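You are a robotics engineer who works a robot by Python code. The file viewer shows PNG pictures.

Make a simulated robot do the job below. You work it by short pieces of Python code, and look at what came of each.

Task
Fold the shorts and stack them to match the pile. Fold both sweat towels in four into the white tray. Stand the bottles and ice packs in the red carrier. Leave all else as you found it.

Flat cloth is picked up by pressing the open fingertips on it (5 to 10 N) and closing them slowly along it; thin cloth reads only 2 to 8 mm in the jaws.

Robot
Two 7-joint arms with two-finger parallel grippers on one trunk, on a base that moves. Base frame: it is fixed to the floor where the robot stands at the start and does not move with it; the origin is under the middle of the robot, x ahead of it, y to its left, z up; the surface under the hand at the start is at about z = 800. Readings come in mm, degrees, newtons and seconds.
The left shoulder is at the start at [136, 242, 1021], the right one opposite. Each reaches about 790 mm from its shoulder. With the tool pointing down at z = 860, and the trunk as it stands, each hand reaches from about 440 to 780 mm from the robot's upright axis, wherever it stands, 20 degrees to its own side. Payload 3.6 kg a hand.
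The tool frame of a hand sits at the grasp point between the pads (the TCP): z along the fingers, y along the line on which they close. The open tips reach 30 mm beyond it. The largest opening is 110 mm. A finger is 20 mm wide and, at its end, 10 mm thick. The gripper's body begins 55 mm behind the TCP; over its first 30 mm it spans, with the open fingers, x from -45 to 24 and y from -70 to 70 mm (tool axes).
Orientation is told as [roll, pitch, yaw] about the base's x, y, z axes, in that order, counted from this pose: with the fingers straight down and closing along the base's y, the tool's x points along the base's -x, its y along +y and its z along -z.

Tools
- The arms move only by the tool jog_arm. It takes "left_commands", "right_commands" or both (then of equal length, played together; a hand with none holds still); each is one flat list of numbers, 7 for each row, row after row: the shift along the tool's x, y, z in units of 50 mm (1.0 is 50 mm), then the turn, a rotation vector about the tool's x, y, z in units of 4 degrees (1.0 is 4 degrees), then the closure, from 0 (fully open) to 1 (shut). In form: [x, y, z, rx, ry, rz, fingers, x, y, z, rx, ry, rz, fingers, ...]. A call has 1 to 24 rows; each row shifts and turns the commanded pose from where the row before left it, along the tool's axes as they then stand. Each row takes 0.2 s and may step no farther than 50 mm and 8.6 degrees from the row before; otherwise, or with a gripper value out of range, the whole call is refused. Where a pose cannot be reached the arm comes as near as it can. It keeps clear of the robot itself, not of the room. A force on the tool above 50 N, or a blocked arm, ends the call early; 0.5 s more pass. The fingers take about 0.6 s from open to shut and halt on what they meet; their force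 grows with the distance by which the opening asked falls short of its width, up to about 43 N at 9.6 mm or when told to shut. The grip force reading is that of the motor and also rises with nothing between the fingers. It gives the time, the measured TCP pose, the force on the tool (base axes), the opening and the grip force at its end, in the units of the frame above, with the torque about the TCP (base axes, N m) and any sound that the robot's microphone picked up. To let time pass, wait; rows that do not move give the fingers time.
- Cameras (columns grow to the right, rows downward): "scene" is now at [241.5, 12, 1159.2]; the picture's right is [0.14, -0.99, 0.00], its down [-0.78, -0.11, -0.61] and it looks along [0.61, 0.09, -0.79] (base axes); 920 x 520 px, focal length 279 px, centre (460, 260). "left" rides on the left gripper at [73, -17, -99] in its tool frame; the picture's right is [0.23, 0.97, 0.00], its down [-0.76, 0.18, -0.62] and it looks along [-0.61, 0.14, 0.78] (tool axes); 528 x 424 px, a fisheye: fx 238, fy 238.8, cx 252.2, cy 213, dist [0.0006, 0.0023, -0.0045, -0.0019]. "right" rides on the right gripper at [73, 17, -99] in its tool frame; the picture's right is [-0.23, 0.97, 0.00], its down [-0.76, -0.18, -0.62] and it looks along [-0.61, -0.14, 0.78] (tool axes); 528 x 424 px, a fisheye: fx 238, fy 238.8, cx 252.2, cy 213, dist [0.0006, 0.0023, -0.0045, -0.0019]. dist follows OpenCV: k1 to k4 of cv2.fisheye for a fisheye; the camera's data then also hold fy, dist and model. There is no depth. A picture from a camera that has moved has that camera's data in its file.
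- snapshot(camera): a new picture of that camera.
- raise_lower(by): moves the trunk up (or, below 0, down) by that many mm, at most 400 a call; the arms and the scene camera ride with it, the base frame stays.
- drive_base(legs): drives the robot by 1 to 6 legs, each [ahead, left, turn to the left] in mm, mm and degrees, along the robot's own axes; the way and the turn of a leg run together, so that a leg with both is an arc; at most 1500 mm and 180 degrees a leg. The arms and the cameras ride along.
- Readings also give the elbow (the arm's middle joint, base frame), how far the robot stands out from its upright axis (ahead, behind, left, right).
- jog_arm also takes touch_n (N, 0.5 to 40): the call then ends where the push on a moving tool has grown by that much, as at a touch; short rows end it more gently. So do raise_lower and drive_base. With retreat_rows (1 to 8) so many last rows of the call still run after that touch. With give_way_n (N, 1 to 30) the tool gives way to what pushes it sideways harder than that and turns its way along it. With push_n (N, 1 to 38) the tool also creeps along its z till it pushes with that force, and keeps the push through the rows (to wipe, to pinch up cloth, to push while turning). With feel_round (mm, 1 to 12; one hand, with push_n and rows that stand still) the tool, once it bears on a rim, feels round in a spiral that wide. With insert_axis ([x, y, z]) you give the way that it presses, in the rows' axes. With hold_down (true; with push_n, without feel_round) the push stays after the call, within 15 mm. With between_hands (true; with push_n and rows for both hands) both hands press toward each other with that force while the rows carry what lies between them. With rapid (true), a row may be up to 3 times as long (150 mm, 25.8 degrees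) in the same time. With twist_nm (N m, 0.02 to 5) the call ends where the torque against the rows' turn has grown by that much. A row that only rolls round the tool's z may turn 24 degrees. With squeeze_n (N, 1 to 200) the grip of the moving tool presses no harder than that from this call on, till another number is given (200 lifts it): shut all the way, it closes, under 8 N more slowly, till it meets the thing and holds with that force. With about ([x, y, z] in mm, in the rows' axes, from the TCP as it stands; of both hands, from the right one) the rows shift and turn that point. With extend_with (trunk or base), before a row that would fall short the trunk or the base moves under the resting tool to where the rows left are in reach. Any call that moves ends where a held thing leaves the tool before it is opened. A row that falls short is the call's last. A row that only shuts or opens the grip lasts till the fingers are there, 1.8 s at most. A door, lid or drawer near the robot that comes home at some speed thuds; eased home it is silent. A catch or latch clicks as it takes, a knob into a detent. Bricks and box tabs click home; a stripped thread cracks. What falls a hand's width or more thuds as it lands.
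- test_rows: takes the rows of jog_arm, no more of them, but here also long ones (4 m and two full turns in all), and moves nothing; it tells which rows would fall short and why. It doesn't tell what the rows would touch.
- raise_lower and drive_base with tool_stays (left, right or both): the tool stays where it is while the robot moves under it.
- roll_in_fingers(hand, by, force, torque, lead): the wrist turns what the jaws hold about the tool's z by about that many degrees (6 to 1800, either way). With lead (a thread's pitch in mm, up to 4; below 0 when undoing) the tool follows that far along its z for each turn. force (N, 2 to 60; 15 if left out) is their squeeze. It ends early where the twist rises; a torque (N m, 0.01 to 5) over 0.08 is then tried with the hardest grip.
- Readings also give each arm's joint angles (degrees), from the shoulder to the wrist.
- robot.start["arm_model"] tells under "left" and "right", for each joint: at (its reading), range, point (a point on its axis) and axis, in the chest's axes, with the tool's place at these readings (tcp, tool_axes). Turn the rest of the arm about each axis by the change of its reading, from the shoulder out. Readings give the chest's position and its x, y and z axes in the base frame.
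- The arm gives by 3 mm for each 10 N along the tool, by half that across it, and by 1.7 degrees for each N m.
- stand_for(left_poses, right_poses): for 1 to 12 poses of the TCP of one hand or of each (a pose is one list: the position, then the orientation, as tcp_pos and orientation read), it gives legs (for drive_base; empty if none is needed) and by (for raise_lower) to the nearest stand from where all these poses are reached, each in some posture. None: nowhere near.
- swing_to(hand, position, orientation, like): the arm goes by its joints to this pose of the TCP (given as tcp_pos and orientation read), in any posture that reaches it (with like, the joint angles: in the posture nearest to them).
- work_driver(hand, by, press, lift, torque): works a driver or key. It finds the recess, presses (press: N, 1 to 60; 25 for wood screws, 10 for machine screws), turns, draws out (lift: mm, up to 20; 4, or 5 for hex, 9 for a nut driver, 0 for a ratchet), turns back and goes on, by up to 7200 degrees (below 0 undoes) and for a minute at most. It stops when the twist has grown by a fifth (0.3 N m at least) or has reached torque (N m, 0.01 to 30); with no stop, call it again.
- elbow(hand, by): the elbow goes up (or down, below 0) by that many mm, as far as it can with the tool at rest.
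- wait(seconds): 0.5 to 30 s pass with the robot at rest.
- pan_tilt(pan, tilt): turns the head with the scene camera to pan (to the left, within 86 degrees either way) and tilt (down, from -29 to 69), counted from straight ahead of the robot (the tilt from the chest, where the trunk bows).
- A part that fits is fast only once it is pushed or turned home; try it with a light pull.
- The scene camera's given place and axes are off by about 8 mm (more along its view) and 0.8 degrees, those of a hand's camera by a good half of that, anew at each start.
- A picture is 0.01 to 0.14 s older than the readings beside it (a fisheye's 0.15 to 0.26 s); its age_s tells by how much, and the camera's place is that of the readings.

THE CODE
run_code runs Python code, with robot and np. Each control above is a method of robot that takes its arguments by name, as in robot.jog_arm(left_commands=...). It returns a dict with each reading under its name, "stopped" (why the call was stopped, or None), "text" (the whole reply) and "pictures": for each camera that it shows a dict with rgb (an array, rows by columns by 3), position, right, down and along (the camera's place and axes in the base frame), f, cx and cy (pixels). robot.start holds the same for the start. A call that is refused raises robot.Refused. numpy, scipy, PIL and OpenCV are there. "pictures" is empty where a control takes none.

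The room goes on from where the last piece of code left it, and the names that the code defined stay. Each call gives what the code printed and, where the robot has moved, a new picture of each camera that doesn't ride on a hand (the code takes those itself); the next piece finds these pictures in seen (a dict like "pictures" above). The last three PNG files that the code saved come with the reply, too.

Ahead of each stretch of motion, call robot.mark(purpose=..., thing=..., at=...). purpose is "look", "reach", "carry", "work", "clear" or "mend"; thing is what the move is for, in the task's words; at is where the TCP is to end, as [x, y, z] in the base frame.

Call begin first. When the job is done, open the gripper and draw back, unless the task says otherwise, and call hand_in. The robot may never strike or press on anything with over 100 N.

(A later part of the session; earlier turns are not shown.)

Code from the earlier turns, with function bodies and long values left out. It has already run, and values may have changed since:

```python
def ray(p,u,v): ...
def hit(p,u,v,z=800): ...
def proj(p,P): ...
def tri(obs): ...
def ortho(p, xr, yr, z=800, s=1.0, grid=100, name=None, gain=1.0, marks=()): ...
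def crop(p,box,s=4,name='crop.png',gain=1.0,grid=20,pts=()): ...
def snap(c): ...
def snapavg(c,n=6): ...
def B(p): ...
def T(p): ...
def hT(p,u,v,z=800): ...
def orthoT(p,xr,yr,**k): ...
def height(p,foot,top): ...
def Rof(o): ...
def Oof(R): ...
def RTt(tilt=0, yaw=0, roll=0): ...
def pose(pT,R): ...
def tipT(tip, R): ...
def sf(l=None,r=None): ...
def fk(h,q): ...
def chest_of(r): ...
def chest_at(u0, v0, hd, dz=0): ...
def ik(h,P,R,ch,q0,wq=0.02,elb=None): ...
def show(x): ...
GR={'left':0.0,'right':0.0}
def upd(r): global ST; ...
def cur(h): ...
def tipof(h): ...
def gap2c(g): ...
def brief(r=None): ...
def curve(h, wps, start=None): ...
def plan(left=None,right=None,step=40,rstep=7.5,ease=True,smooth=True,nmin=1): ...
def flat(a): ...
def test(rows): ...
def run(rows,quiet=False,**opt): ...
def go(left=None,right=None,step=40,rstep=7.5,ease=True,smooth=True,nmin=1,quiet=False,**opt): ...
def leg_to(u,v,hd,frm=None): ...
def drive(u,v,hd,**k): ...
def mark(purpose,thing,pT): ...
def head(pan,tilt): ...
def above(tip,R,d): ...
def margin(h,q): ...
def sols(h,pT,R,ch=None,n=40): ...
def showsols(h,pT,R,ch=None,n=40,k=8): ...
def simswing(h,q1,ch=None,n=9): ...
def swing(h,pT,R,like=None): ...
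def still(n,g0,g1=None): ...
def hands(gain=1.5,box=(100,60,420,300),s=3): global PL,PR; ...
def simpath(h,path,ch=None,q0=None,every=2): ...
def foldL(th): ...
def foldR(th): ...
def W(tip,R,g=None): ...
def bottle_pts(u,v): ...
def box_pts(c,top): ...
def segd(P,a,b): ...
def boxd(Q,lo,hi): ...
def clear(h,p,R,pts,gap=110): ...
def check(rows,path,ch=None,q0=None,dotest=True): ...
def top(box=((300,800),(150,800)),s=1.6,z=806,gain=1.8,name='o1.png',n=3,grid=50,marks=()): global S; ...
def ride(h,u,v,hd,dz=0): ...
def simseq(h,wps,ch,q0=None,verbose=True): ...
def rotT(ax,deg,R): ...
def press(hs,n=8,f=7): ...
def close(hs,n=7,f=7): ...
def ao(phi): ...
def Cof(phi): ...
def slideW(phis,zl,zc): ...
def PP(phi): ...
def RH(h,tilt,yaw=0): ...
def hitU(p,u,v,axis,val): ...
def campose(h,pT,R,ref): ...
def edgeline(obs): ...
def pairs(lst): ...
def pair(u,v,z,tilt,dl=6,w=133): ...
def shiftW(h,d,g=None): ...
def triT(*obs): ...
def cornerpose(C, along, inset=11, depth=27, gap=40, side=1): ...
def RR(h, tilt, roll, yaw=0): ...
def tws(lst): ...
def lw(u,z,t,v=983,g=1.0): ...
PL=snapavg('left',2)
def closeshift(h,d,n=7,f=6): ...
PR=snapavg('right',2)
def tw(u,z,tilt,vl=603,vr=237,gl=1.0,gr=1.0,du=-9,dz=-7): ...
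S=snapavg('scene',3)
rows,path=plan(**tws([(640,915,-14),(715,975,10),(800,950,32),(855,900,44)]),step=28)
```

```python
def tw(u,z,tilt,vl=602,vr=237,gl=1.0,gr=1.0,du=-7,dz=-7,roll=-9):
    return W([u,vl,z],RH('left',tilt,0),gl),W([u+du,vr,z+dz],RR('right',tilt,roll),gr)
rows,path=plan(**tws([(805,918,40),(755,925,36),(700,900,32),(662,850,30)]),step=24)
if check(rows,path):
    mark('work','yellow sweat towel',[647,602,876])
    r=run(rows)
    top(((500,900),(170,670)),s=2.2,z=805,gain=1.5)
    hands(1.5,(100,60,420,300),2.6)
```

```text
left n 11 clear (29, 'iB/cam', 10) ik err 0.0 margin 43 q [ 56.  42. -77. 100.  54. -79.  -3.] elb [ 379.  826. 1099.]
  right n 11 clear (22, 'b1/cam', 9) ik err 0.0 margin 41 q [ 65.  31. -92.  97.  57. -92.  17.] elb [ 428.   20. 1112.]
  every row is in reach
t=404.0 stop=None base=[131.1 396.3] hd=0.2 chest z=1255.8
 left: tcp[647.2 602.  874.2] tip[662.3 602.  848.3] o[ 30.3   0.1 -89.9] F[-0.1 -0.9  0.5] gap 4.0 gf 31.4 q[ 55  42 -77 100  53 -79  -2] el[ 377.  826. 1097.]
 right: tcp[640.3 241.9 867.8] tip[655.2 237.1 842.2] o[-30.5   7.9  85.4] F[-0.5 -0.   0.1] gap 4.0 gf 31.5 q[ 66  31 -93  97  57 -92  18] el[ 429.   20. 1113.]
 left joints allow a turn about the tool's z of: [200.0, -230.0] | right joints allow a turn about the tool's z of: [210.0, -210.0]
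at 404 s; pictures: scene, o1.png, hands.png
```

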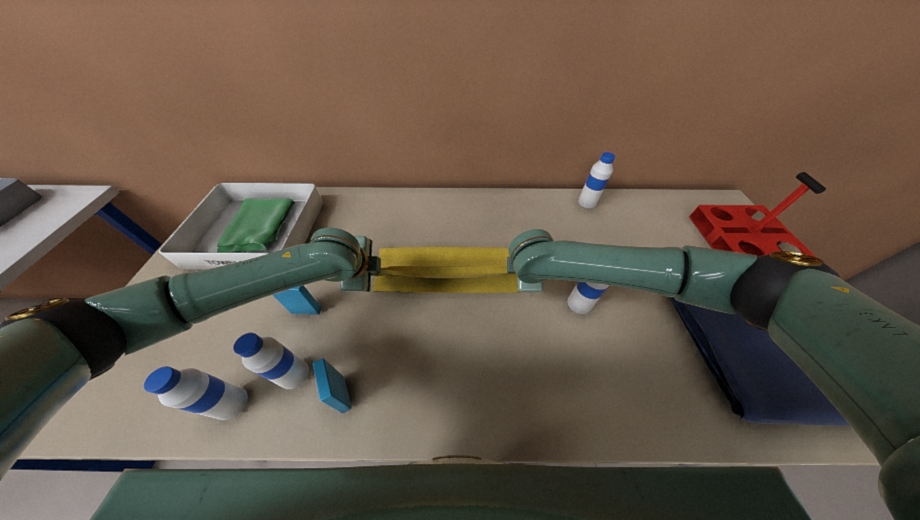

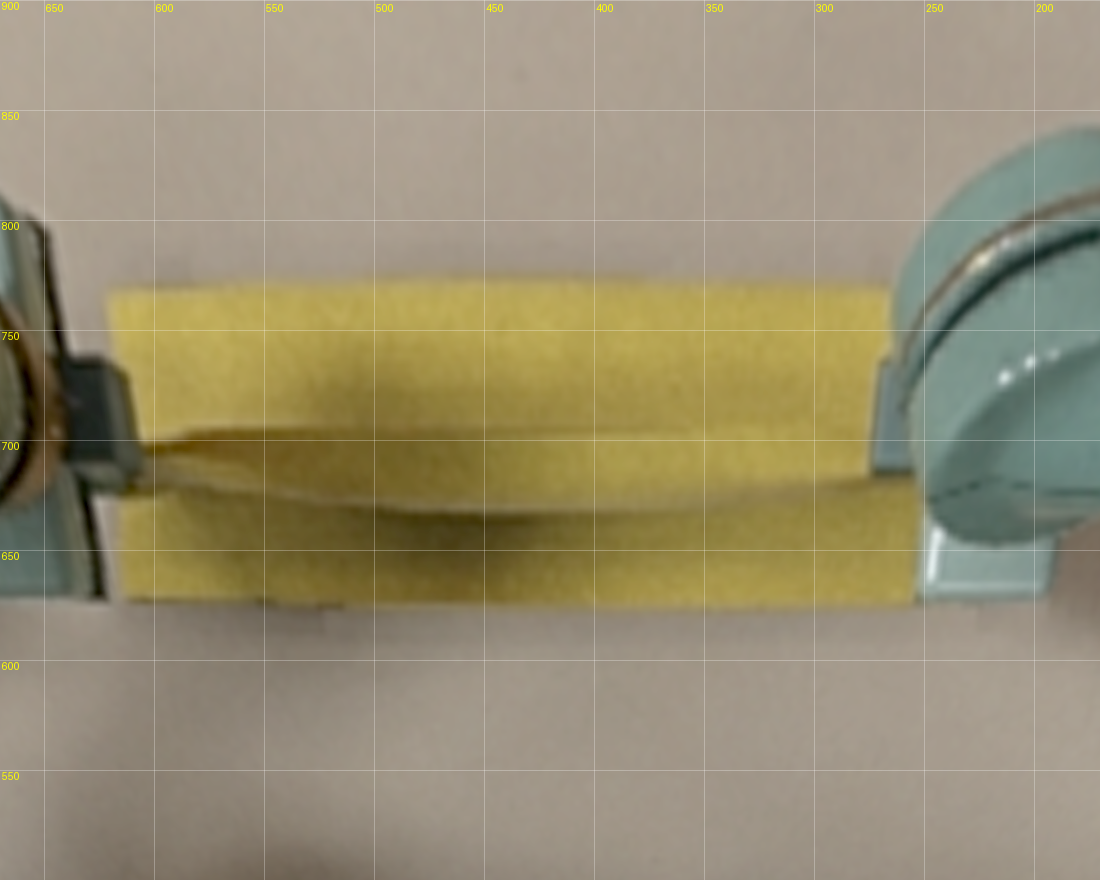

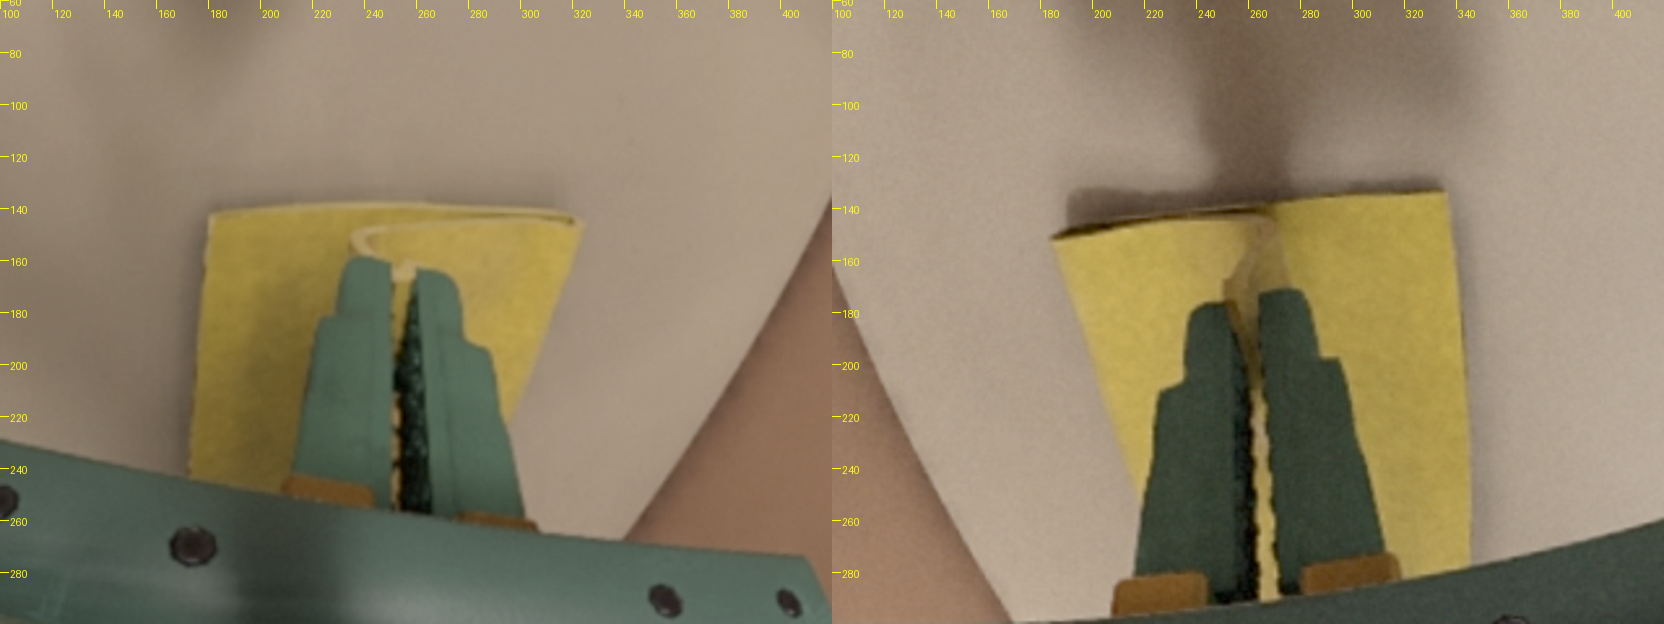

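```python
cl=hT(PL,180,142,806);cr=hT(PR,336,133,799);print(cl,hT(PL,324,146,810),cr,hT(PR,184,151,803))
ul,ur=cl[0]+19,cr[0]+19
rows,path=plan(left=[W([ul,601,823],RH('left',27,0),1.0)],right=[W([ur,237,817],RR('right',27,-9),1.0)],step=12)
if check(rows,path):
    mark('work','yellow sweat towel',[ul-14,601,850])
    run(rows)
    mark('clear','yellow sweat towel',[600,600,930])
    r=go(left=[W([ul,601,826],RH('left',27,0),gap2c(22))],right=[W([ur,237,820],RR('right',27,-9),gap2c(22))],nmin=3)
    L=[W([ul-20,610,840],RH('left',22,0),gap2c(24)),W([ul-20,606,895],RH('left',8,10),gap2c(30))]
    R_=[W([ur-22,233,835],RR('right',24,-14),gap2c(24)),W([ur-55,250,905],RR('right',15,-12),gap2c(30))]
    rows,path=plan(left=L,right=R_,step=22)
    if check(rows,path):
        r=run(rows)
    top(((500,900),(170,670)),s=2.2,z=808,gain=1.5)
    hands(1.5,(100,60,420,300),2.6)
```

```text
[626.5 609.2 806. ] [767.1 607.2 810. ] [612.  222.3 799. ] [761.2 225.5 803. ]
  left n 4 clear (19, 'iB/cam', 3) ik err 0.0 margin 44 q [ 54.  41. -78.  99.  54. -78.  -3.] elb [ 374.  823. 1090.]
  right n 4 clear (21, 'b1/cam', 3) ik err 0.0 margin 47 q [ 63.  31. -94.  97.  57. -91.  18.] elb [ 422.   20. 1103.]
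  every row is in reach
t=405.4 stop=None base=[131.1 396.3] hd=0.2 chest z=1255.8
 left: tcp[632.1 601.4 849.9] tip[645.7 601.5 823.1] o[ 26.9   0.1 -89.9] F[ 0.3 -0.9  0.4] gap 4.0 gf 31.6 q[ 54  41 -78  99  54 -78  -3] el[ 374.  824. 1090.]
 right: tcp[618.8 241.4 843.4] tip[632.2 236.7 817. ] o[-27.3   8.   85.9] F[-0.2  0.4  0.3] gap 4.0 gf 31.4 q[ 63  31 -94  97  57 -92  18] el[ 422.   20. 1102.]
 left joints allow a turn about the tool's z of: [200.0, -230.0] | right joints allow a turn about the tool's z of: [210.0, -210.0]
t=406.4 stop=None base=[131.1 396.3] hd=0.2 chest z=1255.8
 left: tcp[632.  601.2 852.6] tip[645.7 601.1 825.9] o[ 27.    0.1 -90.4] F[-0.1 -0.8  0.3] gap 22.0 gf 0.1 q[ 54  42 -78  99  54 -78  -4] el[ 374.  824. 1091.]
 right: tcp[616.7 241.5 846.3] tip[630.2 236.8 819.9] o[-27.4   8.   85.9] F[ 0.1 -0.3  0. ] gap 22.3 gf 0.2 q[ 63  31 -93  98  57 -92  19] el[ 422.   19. 1103.]
 left joints allow a turn about the tool's z of: [200.0, -230.0] | right joints allow a turn about the tool's z of: [210.0, -210.0]
  left n 6 clear (22, 'iB/cam', 0) ik err 0.0 margin 41 q [  67.   40.  -77.   98.   92. -101.    7.] elb [ 408.  820. 1138.]
  right n 6 clear (34, 'b1/cam', 0) ik err 0.0 margin 34 q [  74.   31.  -92.  110.   90. -116.   30.] elb [ 446.   18. 1151.]
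  every row is in reach
t=408.0 stop=None base=[131.1 396.4] hd=0.2 chest z=1255.4
 left: tcp[620.8 605.  925. ] tip[624.9 605.7 895.3] o[  8.   -0.2 -79.7] F[ 0.1 -0.4  0.2] gap 29.1 gf 0.0 q[  66   41  -76   98   92 -102    7] el[ 407.  821. 1135.]
 right: tcp[568.  256.6 933.8] tip[575.7 250.4 905.5] o[-15.6  11.6  86.8] F[-0.   0.2 -0.2] gap 30.1 gf 0.0 q[  74   31  -92  111   90 -116   31] el[ 446.   18. 1150.]
 left joints allow a turn about the tool's z of: [180.0, -160.0] | right joints allow a turn about the tool's z of: [140.0, -200.0]
at 408 s; pictures: scene, o1.png, hands.png
```

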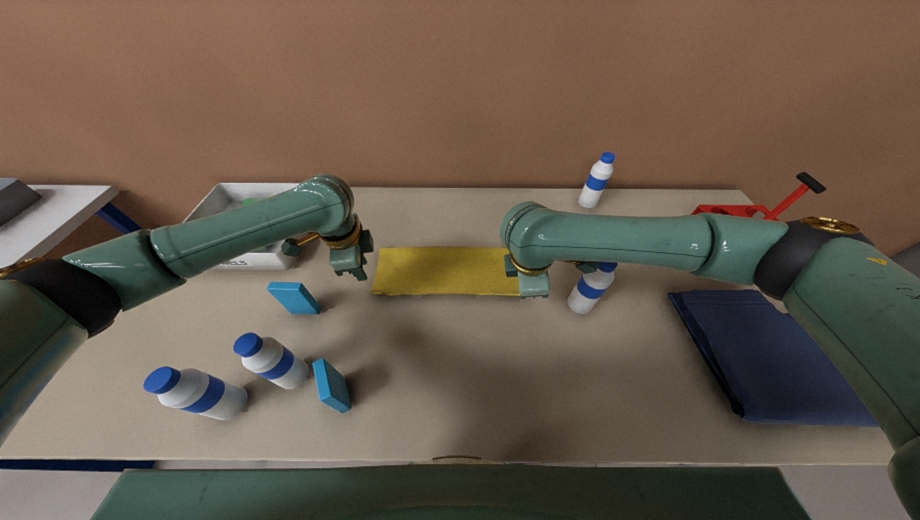

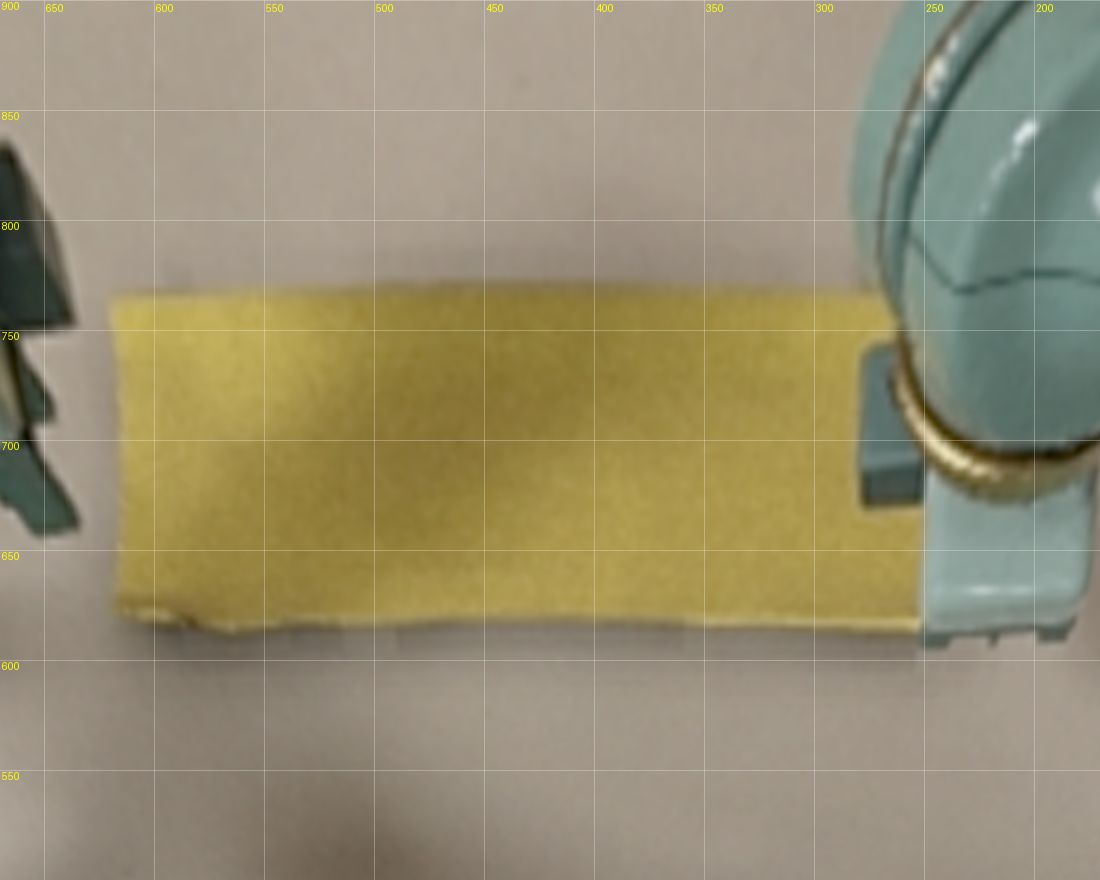

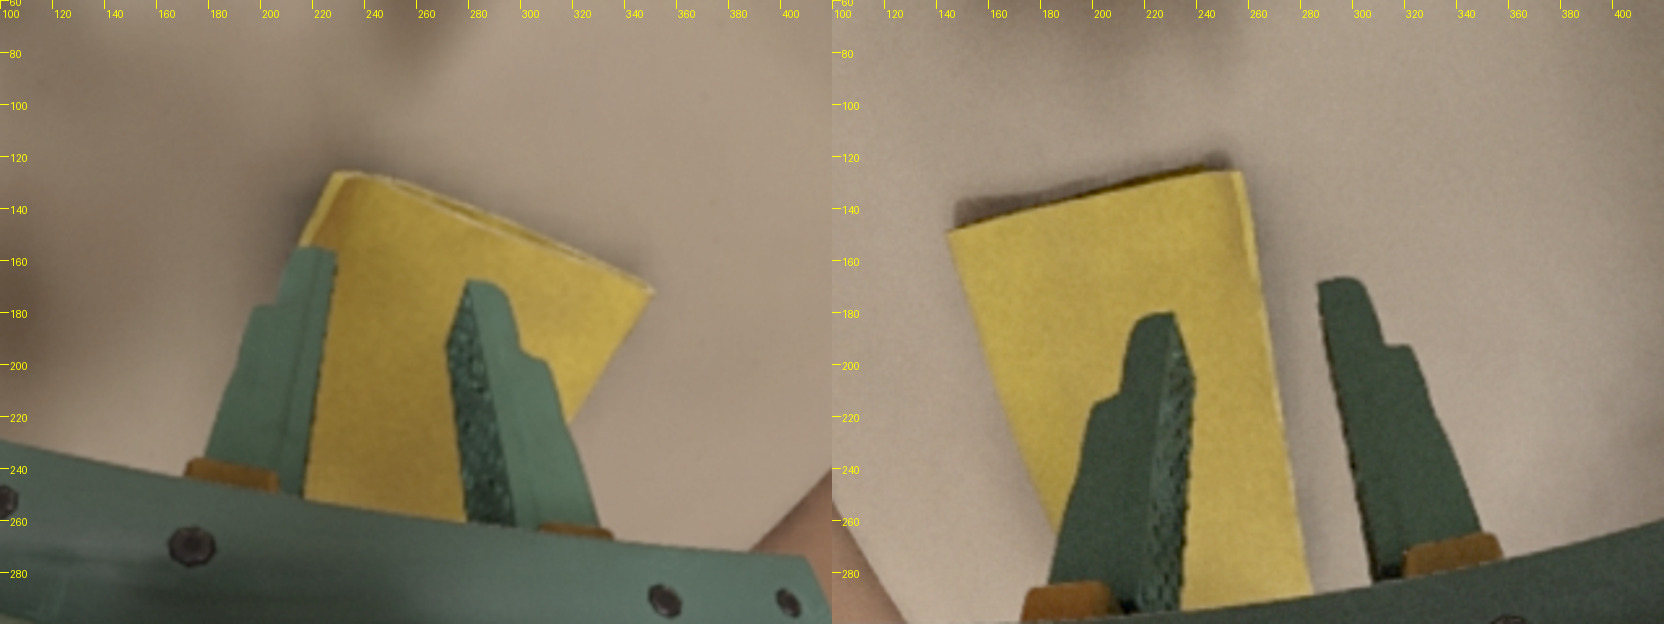

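```python
e=hT(PL,295,143,806);print(e,hT(PL,295,148,812),hT(PL,352,172,810),hT(PL,228,126,815))
Rp=rotT('x',-6.5,RTt(0,0));vc=e[1]-12
L=[W([665,602,885],rotT('z',55,RH('left',3,0)),gap2c(40)),W([692,vc+2,845],Rp,gap2c(44)),W([692,vc,810],Rp,gap2c(44))]
R_=[W([545,250,960],RR('right',10,-6),gap2c(30)),W([517,236,1015],RR('right',8,0),gap2c(30)),W([515,235,1028],RR('right',8,0),gap2c(30))]
rows,path=plan(left=L,right=R_,step=30,rstep=8.2)
if check(rows,path):
    mark('reach','yellow sweat towel',[692,vc+3,838])
    r=run(rows)
    r=press(['left'],n=4,f=7)
    PL=snapavg('left',3);crop(PL,(130,70,390,260),s=4.4,name='c1.png',gain=1.5)
```

```text
[682.3 612.4 806. ] [682.1 609.2 812. ] [763.8 609.4 810. ] [611.4 607.9 815. ]
  left n 13 clear (86, 'b4/fore', 12) ik err 0.0 margin 47 q [ 64.  24. -73.  55.  96. -87.  54.] elb [ 439.  741. 1107.]
  right n 13 clear (97, 'b1/cam', 0) ik err 0.0 margin 15 q [  87.   46.  -82.  129.  117. -115.   31.] elb [ 421.  -47. 1223.]
  every row is in reach
t=411.2 stop=None base=[131.1 396.4] hd=0.2 chest z=1255.4
 left: tcp[692.7 604.  840. ] tip[692.7 600.6 810.2] o[-6.5  0.   0. ] F[ 0.3 -0.8  0.6] gap 42.2 gf 0.0 q[ 64  24 -72  56  96 -88  54] el[ 438.  741. 1106.]
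 right: tcp[ 512.1  235.3 1058.2] tip[ 516.1  235.2 1028.5] o[-7.7  0.1 89.9] F[-0.3  0.3  0.3] gap 30.1 gf 0.0 q[  88   45  -83  129  117 -115   30] el[ 423.  -46. 1226.]
 left joints allow a turn about the tool's z of: [220.0, -120.0] | right joints allow a turn about the tool's z of: [150.0, -230.0]
t=412.2 stop=None base=[131.1 396.4] hd=0.2 chest z=1255.5
 left: tcp[692.8 604.1 837. ] tip[692.9 600.6 807.2] o[-6.6 -0.1  0.1] F[0.8 0.6 5.5] gap 42.2 gf 0.0 q[ 63  24 -72  55  95 -87  54] el[ 438.  740. 1105.]
 right: tcp[ 512.   235.1 1057.8] tip[ 516.1  235.  1028.1] o[-7.7  0.1 89.9] F[-0.3  0.1  0.1] gap 30.1 gf 0.0 q[  88   45  -83  129  117 -115   30] el[ 423.  -46. 1226.]
 left joints allow a turn about the tool's z of: [220.0, -120.0]
at 412 s; pictures: scene, c1.png
```

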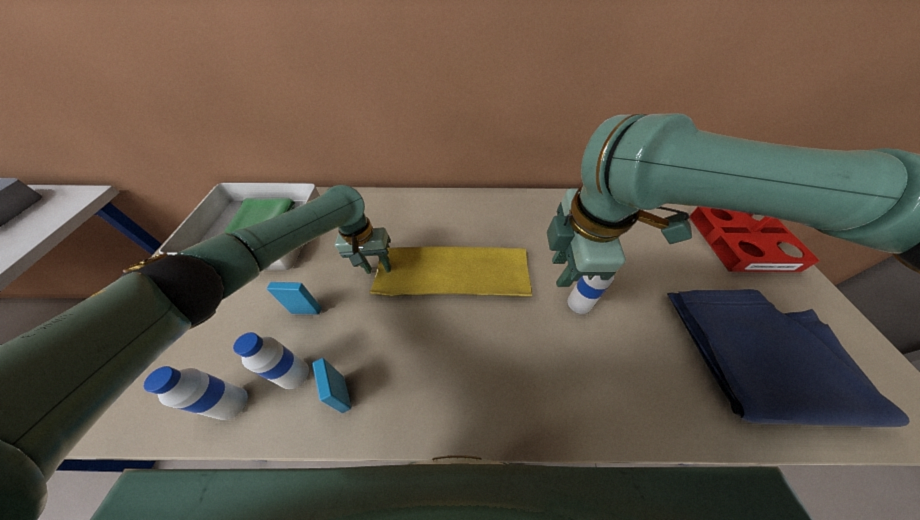

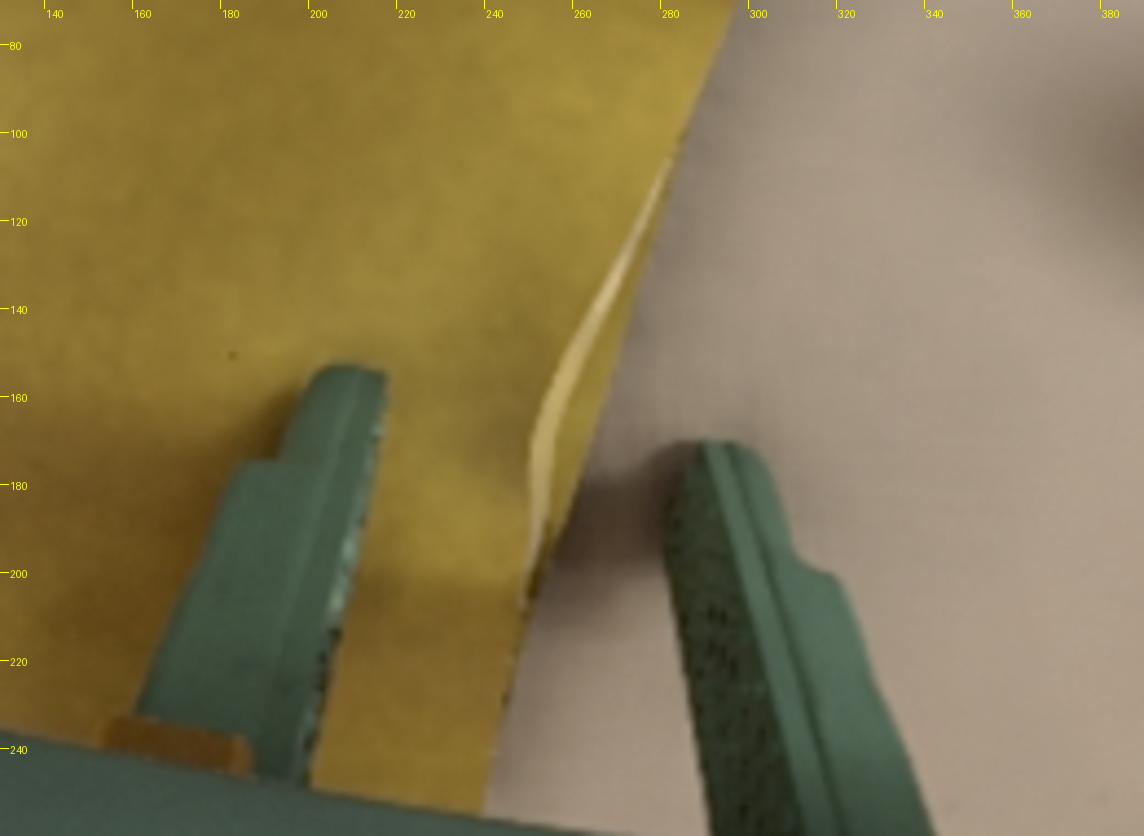

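```python
def closeshift0(h,d,n=7):
    p,R=cur(h);a=still(n,GR[h],1.0);a[:,:3]=(R.T@B(np.array([d[0],d[1],0.])))/50/n
    return np.vstack([a,still(1,1.0)])
mark('reach','yellow sweat towel',[692,587,838])
r=run({'left':closeshift0('left',[0,-17],n=8)},push_n=7)
if r['left_grasp_force']<25:
    r=run({'left':np.vstack([still(1,0.92),still(2,1.0)])})
PL=snapavg('left',3);crop(PL,(130,70,390,260),s=4.4,name='c1.png',gain=1.5)
```

```text
t=414.4 stop=None base=[131.1 396.3] hd=0.2 chest z=1255.4
 left: tcp[693.  586.8 840.2] tip[693.2 583.3 810.4] o[-6.7 -0.3  0. ] F[1.6 0.2 5.9] gap 7.4 gf 5.7 q[ 64  22 -72  56  95 -88  56] el[ 441.  732. 1105.]
 right: tcp[ 512.1  235.1 1057.8] tip[ 516.2  235.  1028.1] o[-7.7  0.1 89.9] F[-0.2  0.1  0.3] gap 30.1 gf 0.0 q[  88   45  -83  129  117 -115   30] el[ 422.  -46. 1226.]
 left joints allow a turn about the tool's z of: [220.0, -110.0]
t=416.8 stop=None base=[131.1 396.3] hd=0.2 chest z=1255.4
 left: tcp[693.5 586.2 841.4] tip[693.6 582.7 811.6] o[-6.7 -0.3 -0.2] F[ 0.7 -0.8  2. ] gap 4.3 gf 43.2 q[ 64  22 -72  56  95 -88  56] el[ 441.  731. 1105.]
 right: tcp[ 512.3  235.  1057.8] tip[ 516.3  234.9 1028.1] o[-7.7  0.1 89.9] F[-0.5  0.2  0.3] gap 30.1 gf 0.1 q[  88   45  -83  129  117 -115   30] el[ 422.  -46. 1226.]
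 left joints allow a turn about the tool's z of: [220.0, -110.0]
at 417 s; pictures: scene, c1.png
```

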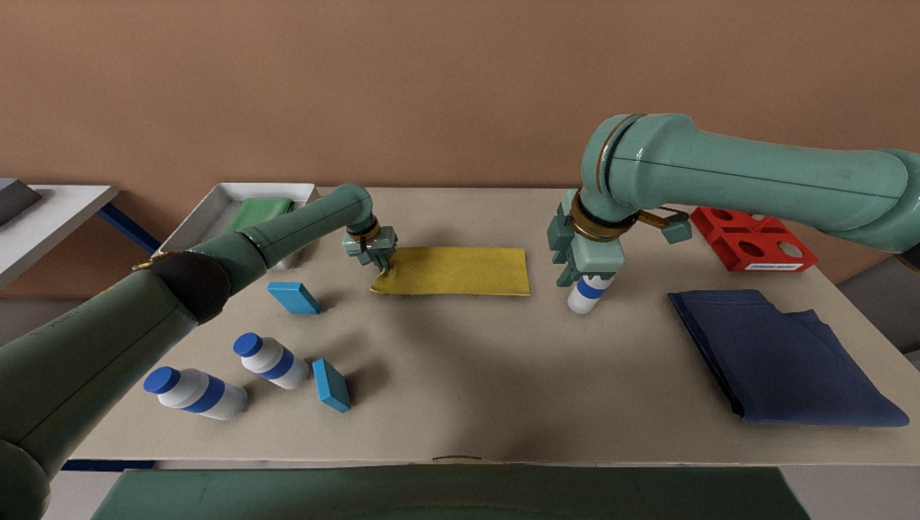

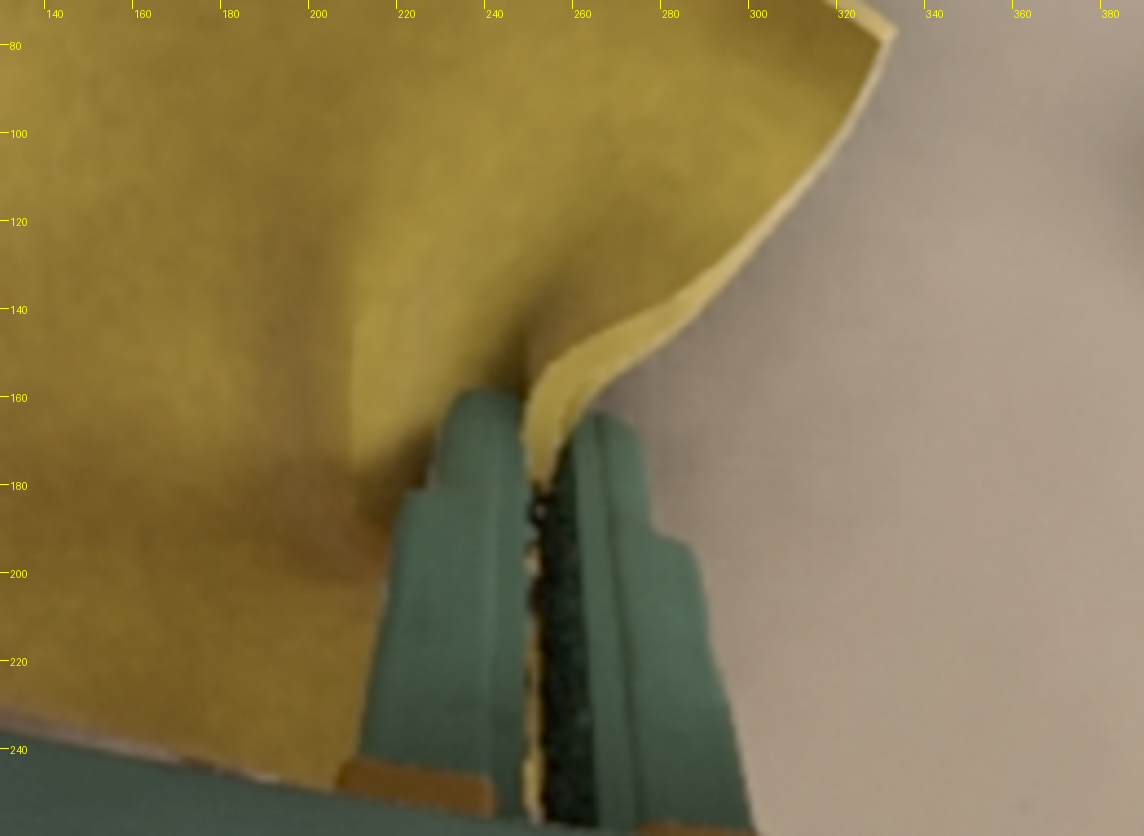

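```python
rows,path=plan(left=[W([692,574,880],rotT('x',-4,RTt(0,0)),1.0),W([688,530,1090],RTt(0,0),1.0)],step=30)
if check(rows,path):
    mark('carry','yellow sweat towel',[688,530,1120])
    r=run(rows)
    S=snapavg('scene',3);crop(S,(300,100,570,330),s=4,name='c2.png',gain=1.5)
    PL=snapavg('left',3);crop(PL,(130,30,390,260),s=4,name='c1.png',gain=1.5)
```

```text
left n 11 clear (93, 'b4/fore', 0) ik err 0.0 margin 33 q [  96.   22.  -80.   72.  131. -125.   93.] elb [ 482.  727. 1261.]
  every row is in reach
t=419.3 stop=None base=[131.1 396.3] hd=0.2 chest z=1255.4
 left: tcp[ 687.9  529.3 1116.2] tip[ 687.6  529.4 1086.2] o[0.1 0.5 0.1] F[ 0.  -0.5 -0.5] gap 4.3 gf 43.3 q[  95   21  -79   71  130 -125   94] el[ 483.  726. 1257.]
 right: tcp[ 512.3  234.7 1057.6] tip[ 516.4  234.7 1027.9] o[-7.7  0.1 89.9] F[-0.5  0.2  0. ] gap 30.1 gf 0.1 q[  88   45  -83  129  117 -115   30] el[ 423.  -46. 1226.]
 left joints allow a turn about the tool's z of: [290.0, -110.0]
at 420 s; pictures: scene, c2.png, c1.png
```

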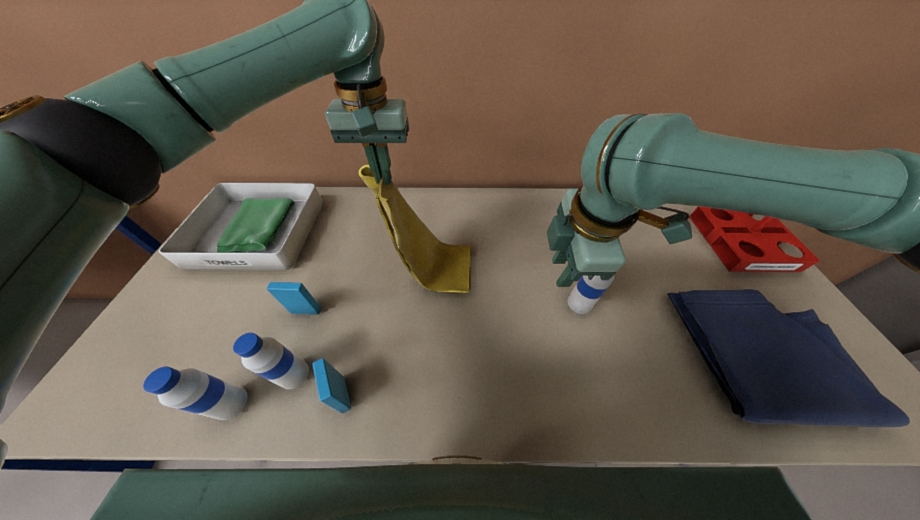

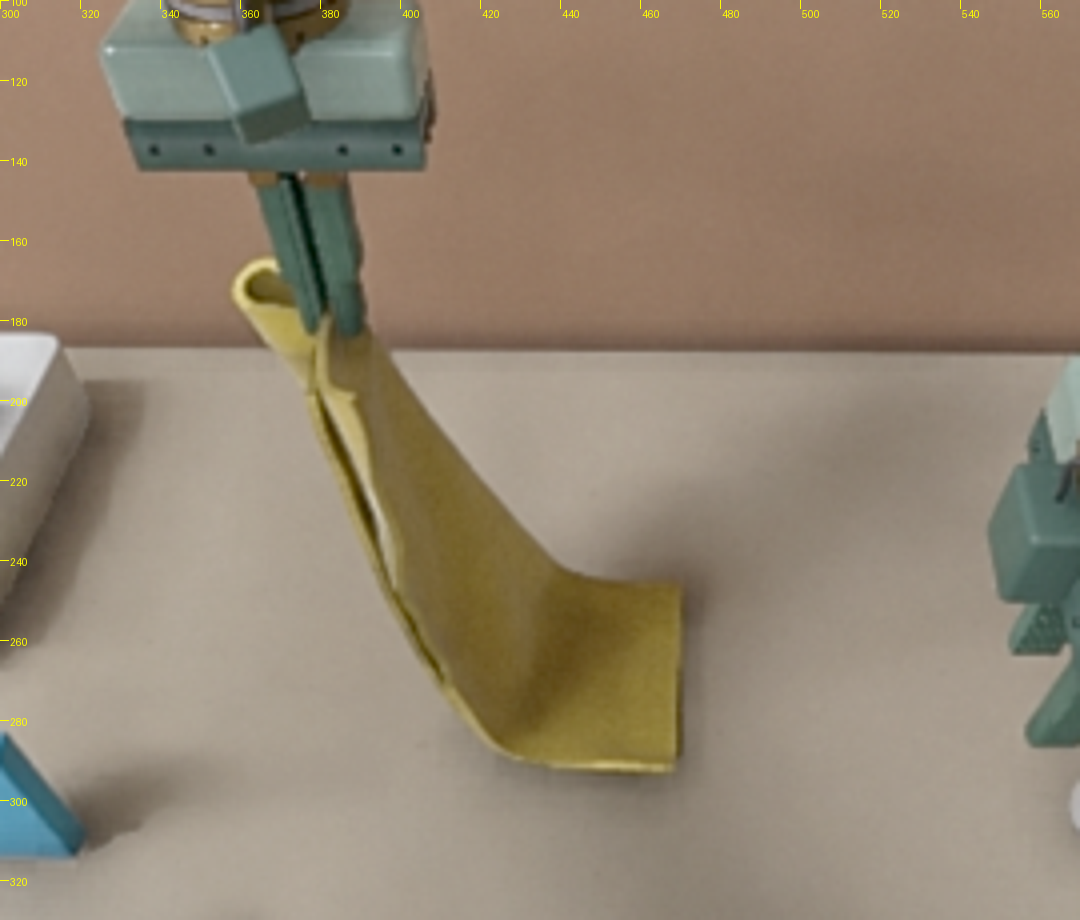

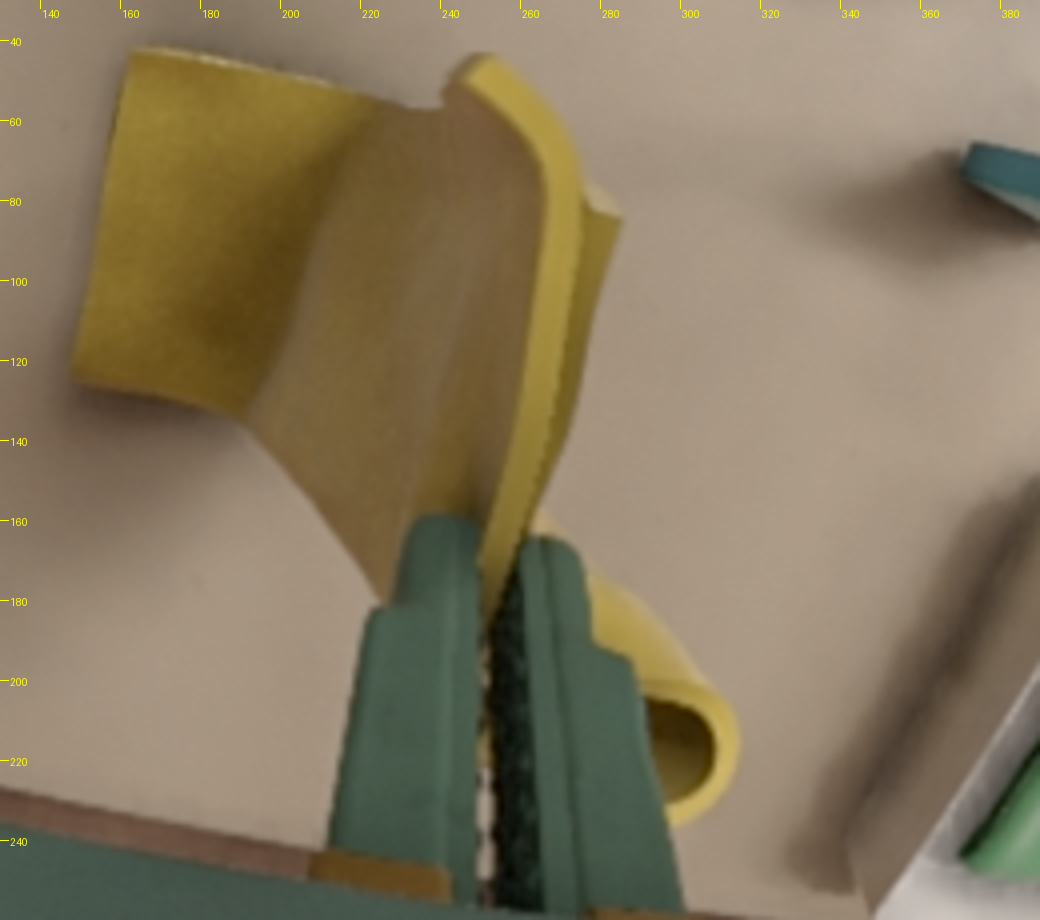

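```python
rows,path=plan(left=[W([688,528,1190],rotT('z',-10,RTt(0,0)),1.0),W([692,540,1255],rotT('z',45,RH('left',8,0)),1.0),W([700,550,1295],RH('left',18,0),1.0)],step=32,rstep=8)
if check(rows,path):
    mark('carry','yellow sweat towel',[735,985,1325])
    r=run(rows)
    drive(174,830,0)
    S=snapavg('scene',3);crop(S,(230,20,520,330),s=3.6,name='c2.png',gain=1.5)
    PL=snapavg('left',3);crop(PL,(100,0,420,280),s=3.5,name='c1.png',gain=1.4)
```

```text
left n 15 clear (249, 'b4/upper', 0) ik err 0.0 margin 2 q [ 105.   18.  -55.   71.  143. -162.   27.] elb [ 477.  714. 1323.]
  every row is in reach
t=423.7 stop=None base=[131.1 396.3] hd=0.2 chest z=1255.7
 left: tcp[ 689.7  550.2 1323.2] tip[ 699.2  550.3 1294.8] o[ 18.5   0.2 -90. ] F[ 0.2 -0.5 -0.1] gap 4.3 gf 43.5 q[ 112   22  -68   72  137 -142   13] el[ 465.  732. 1351.]
 right: tcp[ 512.3  234.8 1057.7] tip[ 516.3  234.8 1028. ] o[-7.7  0.1 89.9] F[-0.2 -0.1  0.5] gap 30.1 gf 0.0 q[  88   45  -83  129  117 -115   30] el[ 422.  -46. 1226.]
 left joints allow a turn about the tool's z of: [200.0, -200.0]
t=427.1 stop=None base=[170.4 834.3] hd=0.1 chest z=1255.6
 left: tcp[ 732.6  983.9 1323.1] tip[ 742.2  984.  1294.7] o[ 18.5   0.2 -90. ] F[ 0.3 -0.8 -0.5] gap 4.3 gf 43.2 q[ 112   22  -68   72  137 -142   13] el[ 507. 1167. 1351.]
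 right: tcp[ 554.5  669.4 1057.4] tip[ 558.5  669.4 1027.7] o[-7.7  0.1 89.8] F[-0.2  0.   0. ] gap 30.1 gf 0.1 q[  88   45  -83  129  117 -115   30] el[ 464.  389. 1226.]
at 428 s; pictures: scene, c2.png, c1.png
```

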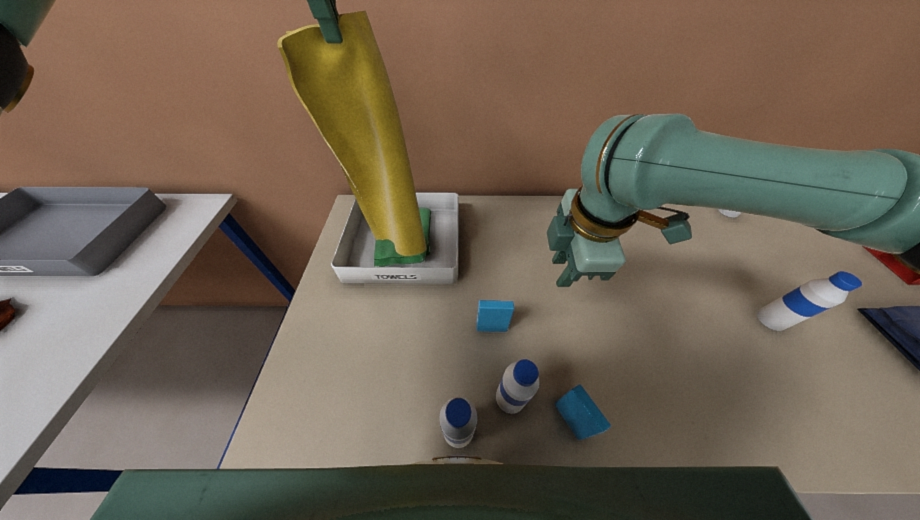

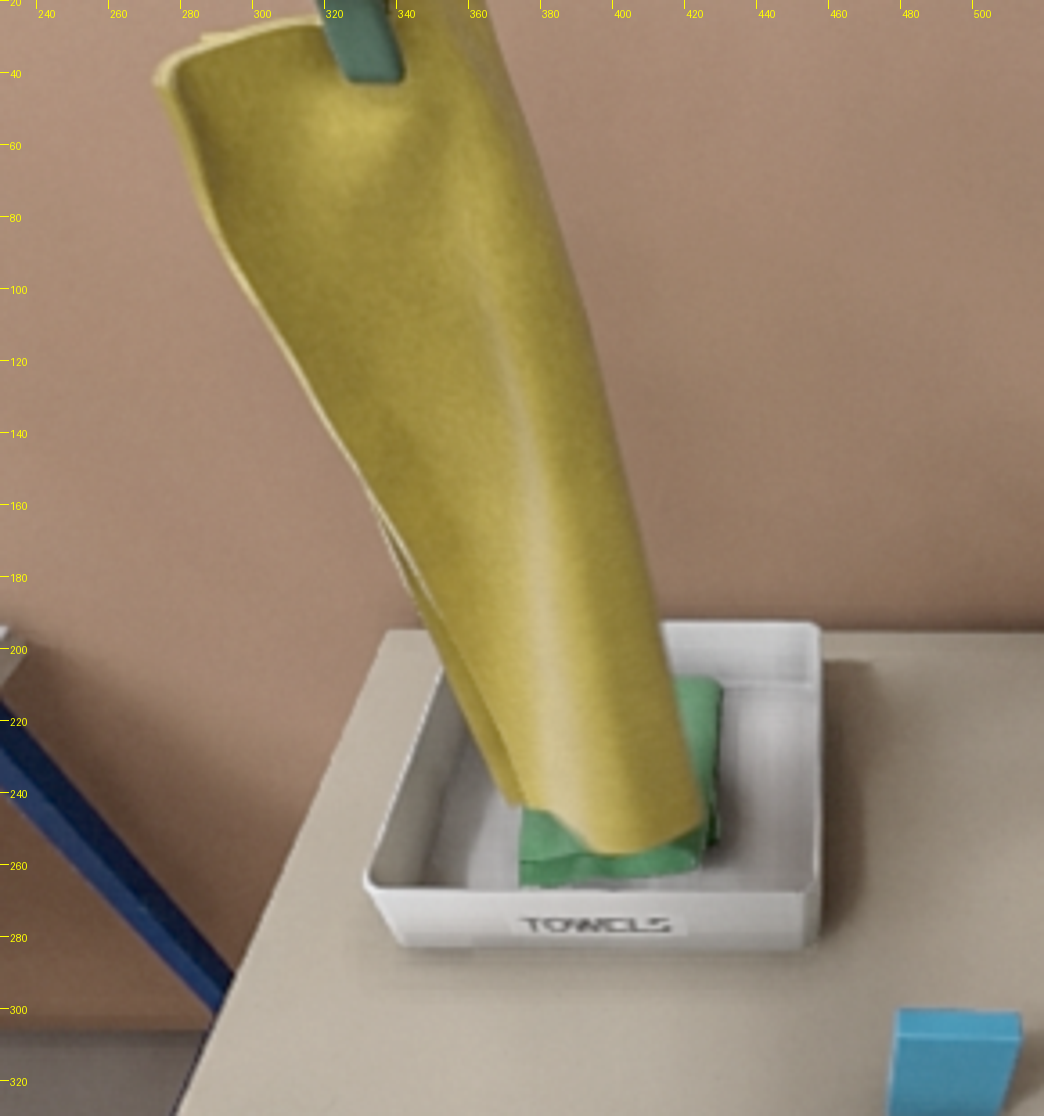

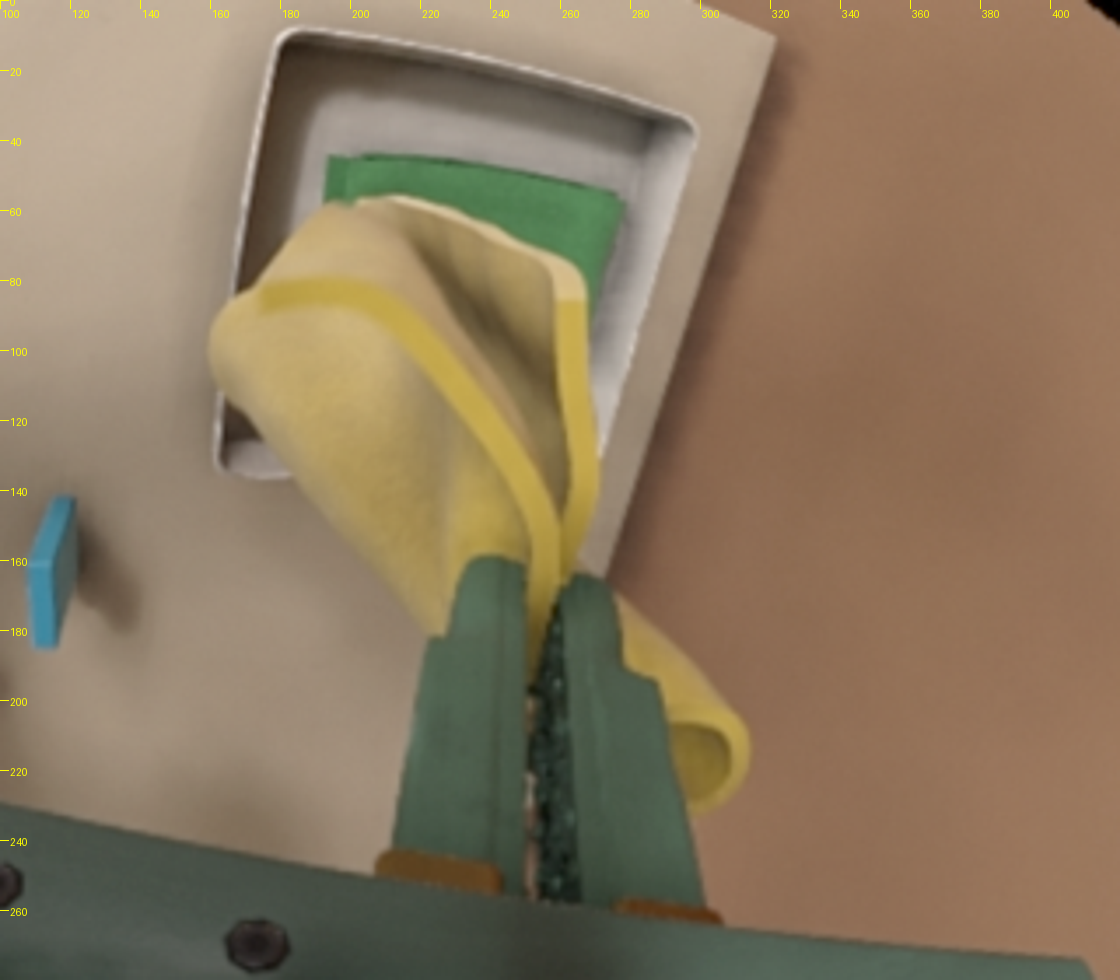

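```python
mark('work','yellow sweat towel',[840,985,1165])
rows,path=plan(left=[lw(757,1235,18,985),lw(785,1203,22,985),lw(858,1138,32,985)],step=20)
if check(rows,path):
    run(rows)
    S=snapavg('scene',3);crop(S,(280,70,520,310),s=4.5,name='c2.png',gain=1.5)
    PL=snapavg('left',3);crop(PL,(60,0,420,280),s=3.2,name='c1.png',gain=1.4)
```

```text
left n 11 clear (297, 'tray/fing', 10) ik err 0.0 margin 23 q [  87.   19.  -60.   68.   84. -107.  -16.] elb [ 526. 1151. 1224.]
  every row is in reach
t=430.6 stop=None base=[170.4 834.3] hd=0.1 chest z=1255.5
 left: tcp[ 841.7  985.  1163.1] tip[ 857.6  984.9 1137.7] o[ 32.   -0.1 -90.2] F[ 0.  -0.9  0.2] gap 4.3 gf 43.0 q[  86   18  -57   69   82 -108  -17] el[ 527. 1148. 1218.]
 right: tcp[ 554.6  669.8 1057.5] tip[ 558.7  669.7 1027.8] o[-7.7  0.1 89.8] F[-0.4  0.   0.3] gap 30.1 gf 0.2 q[  88   45  -83  129  117 -115   30] el[ 464.  389. 1226.]
 left joints allow a turn about the tool's z of: [150.0, -190.0]
at 431 s; pictures: scene, c2.png, c1.png
```

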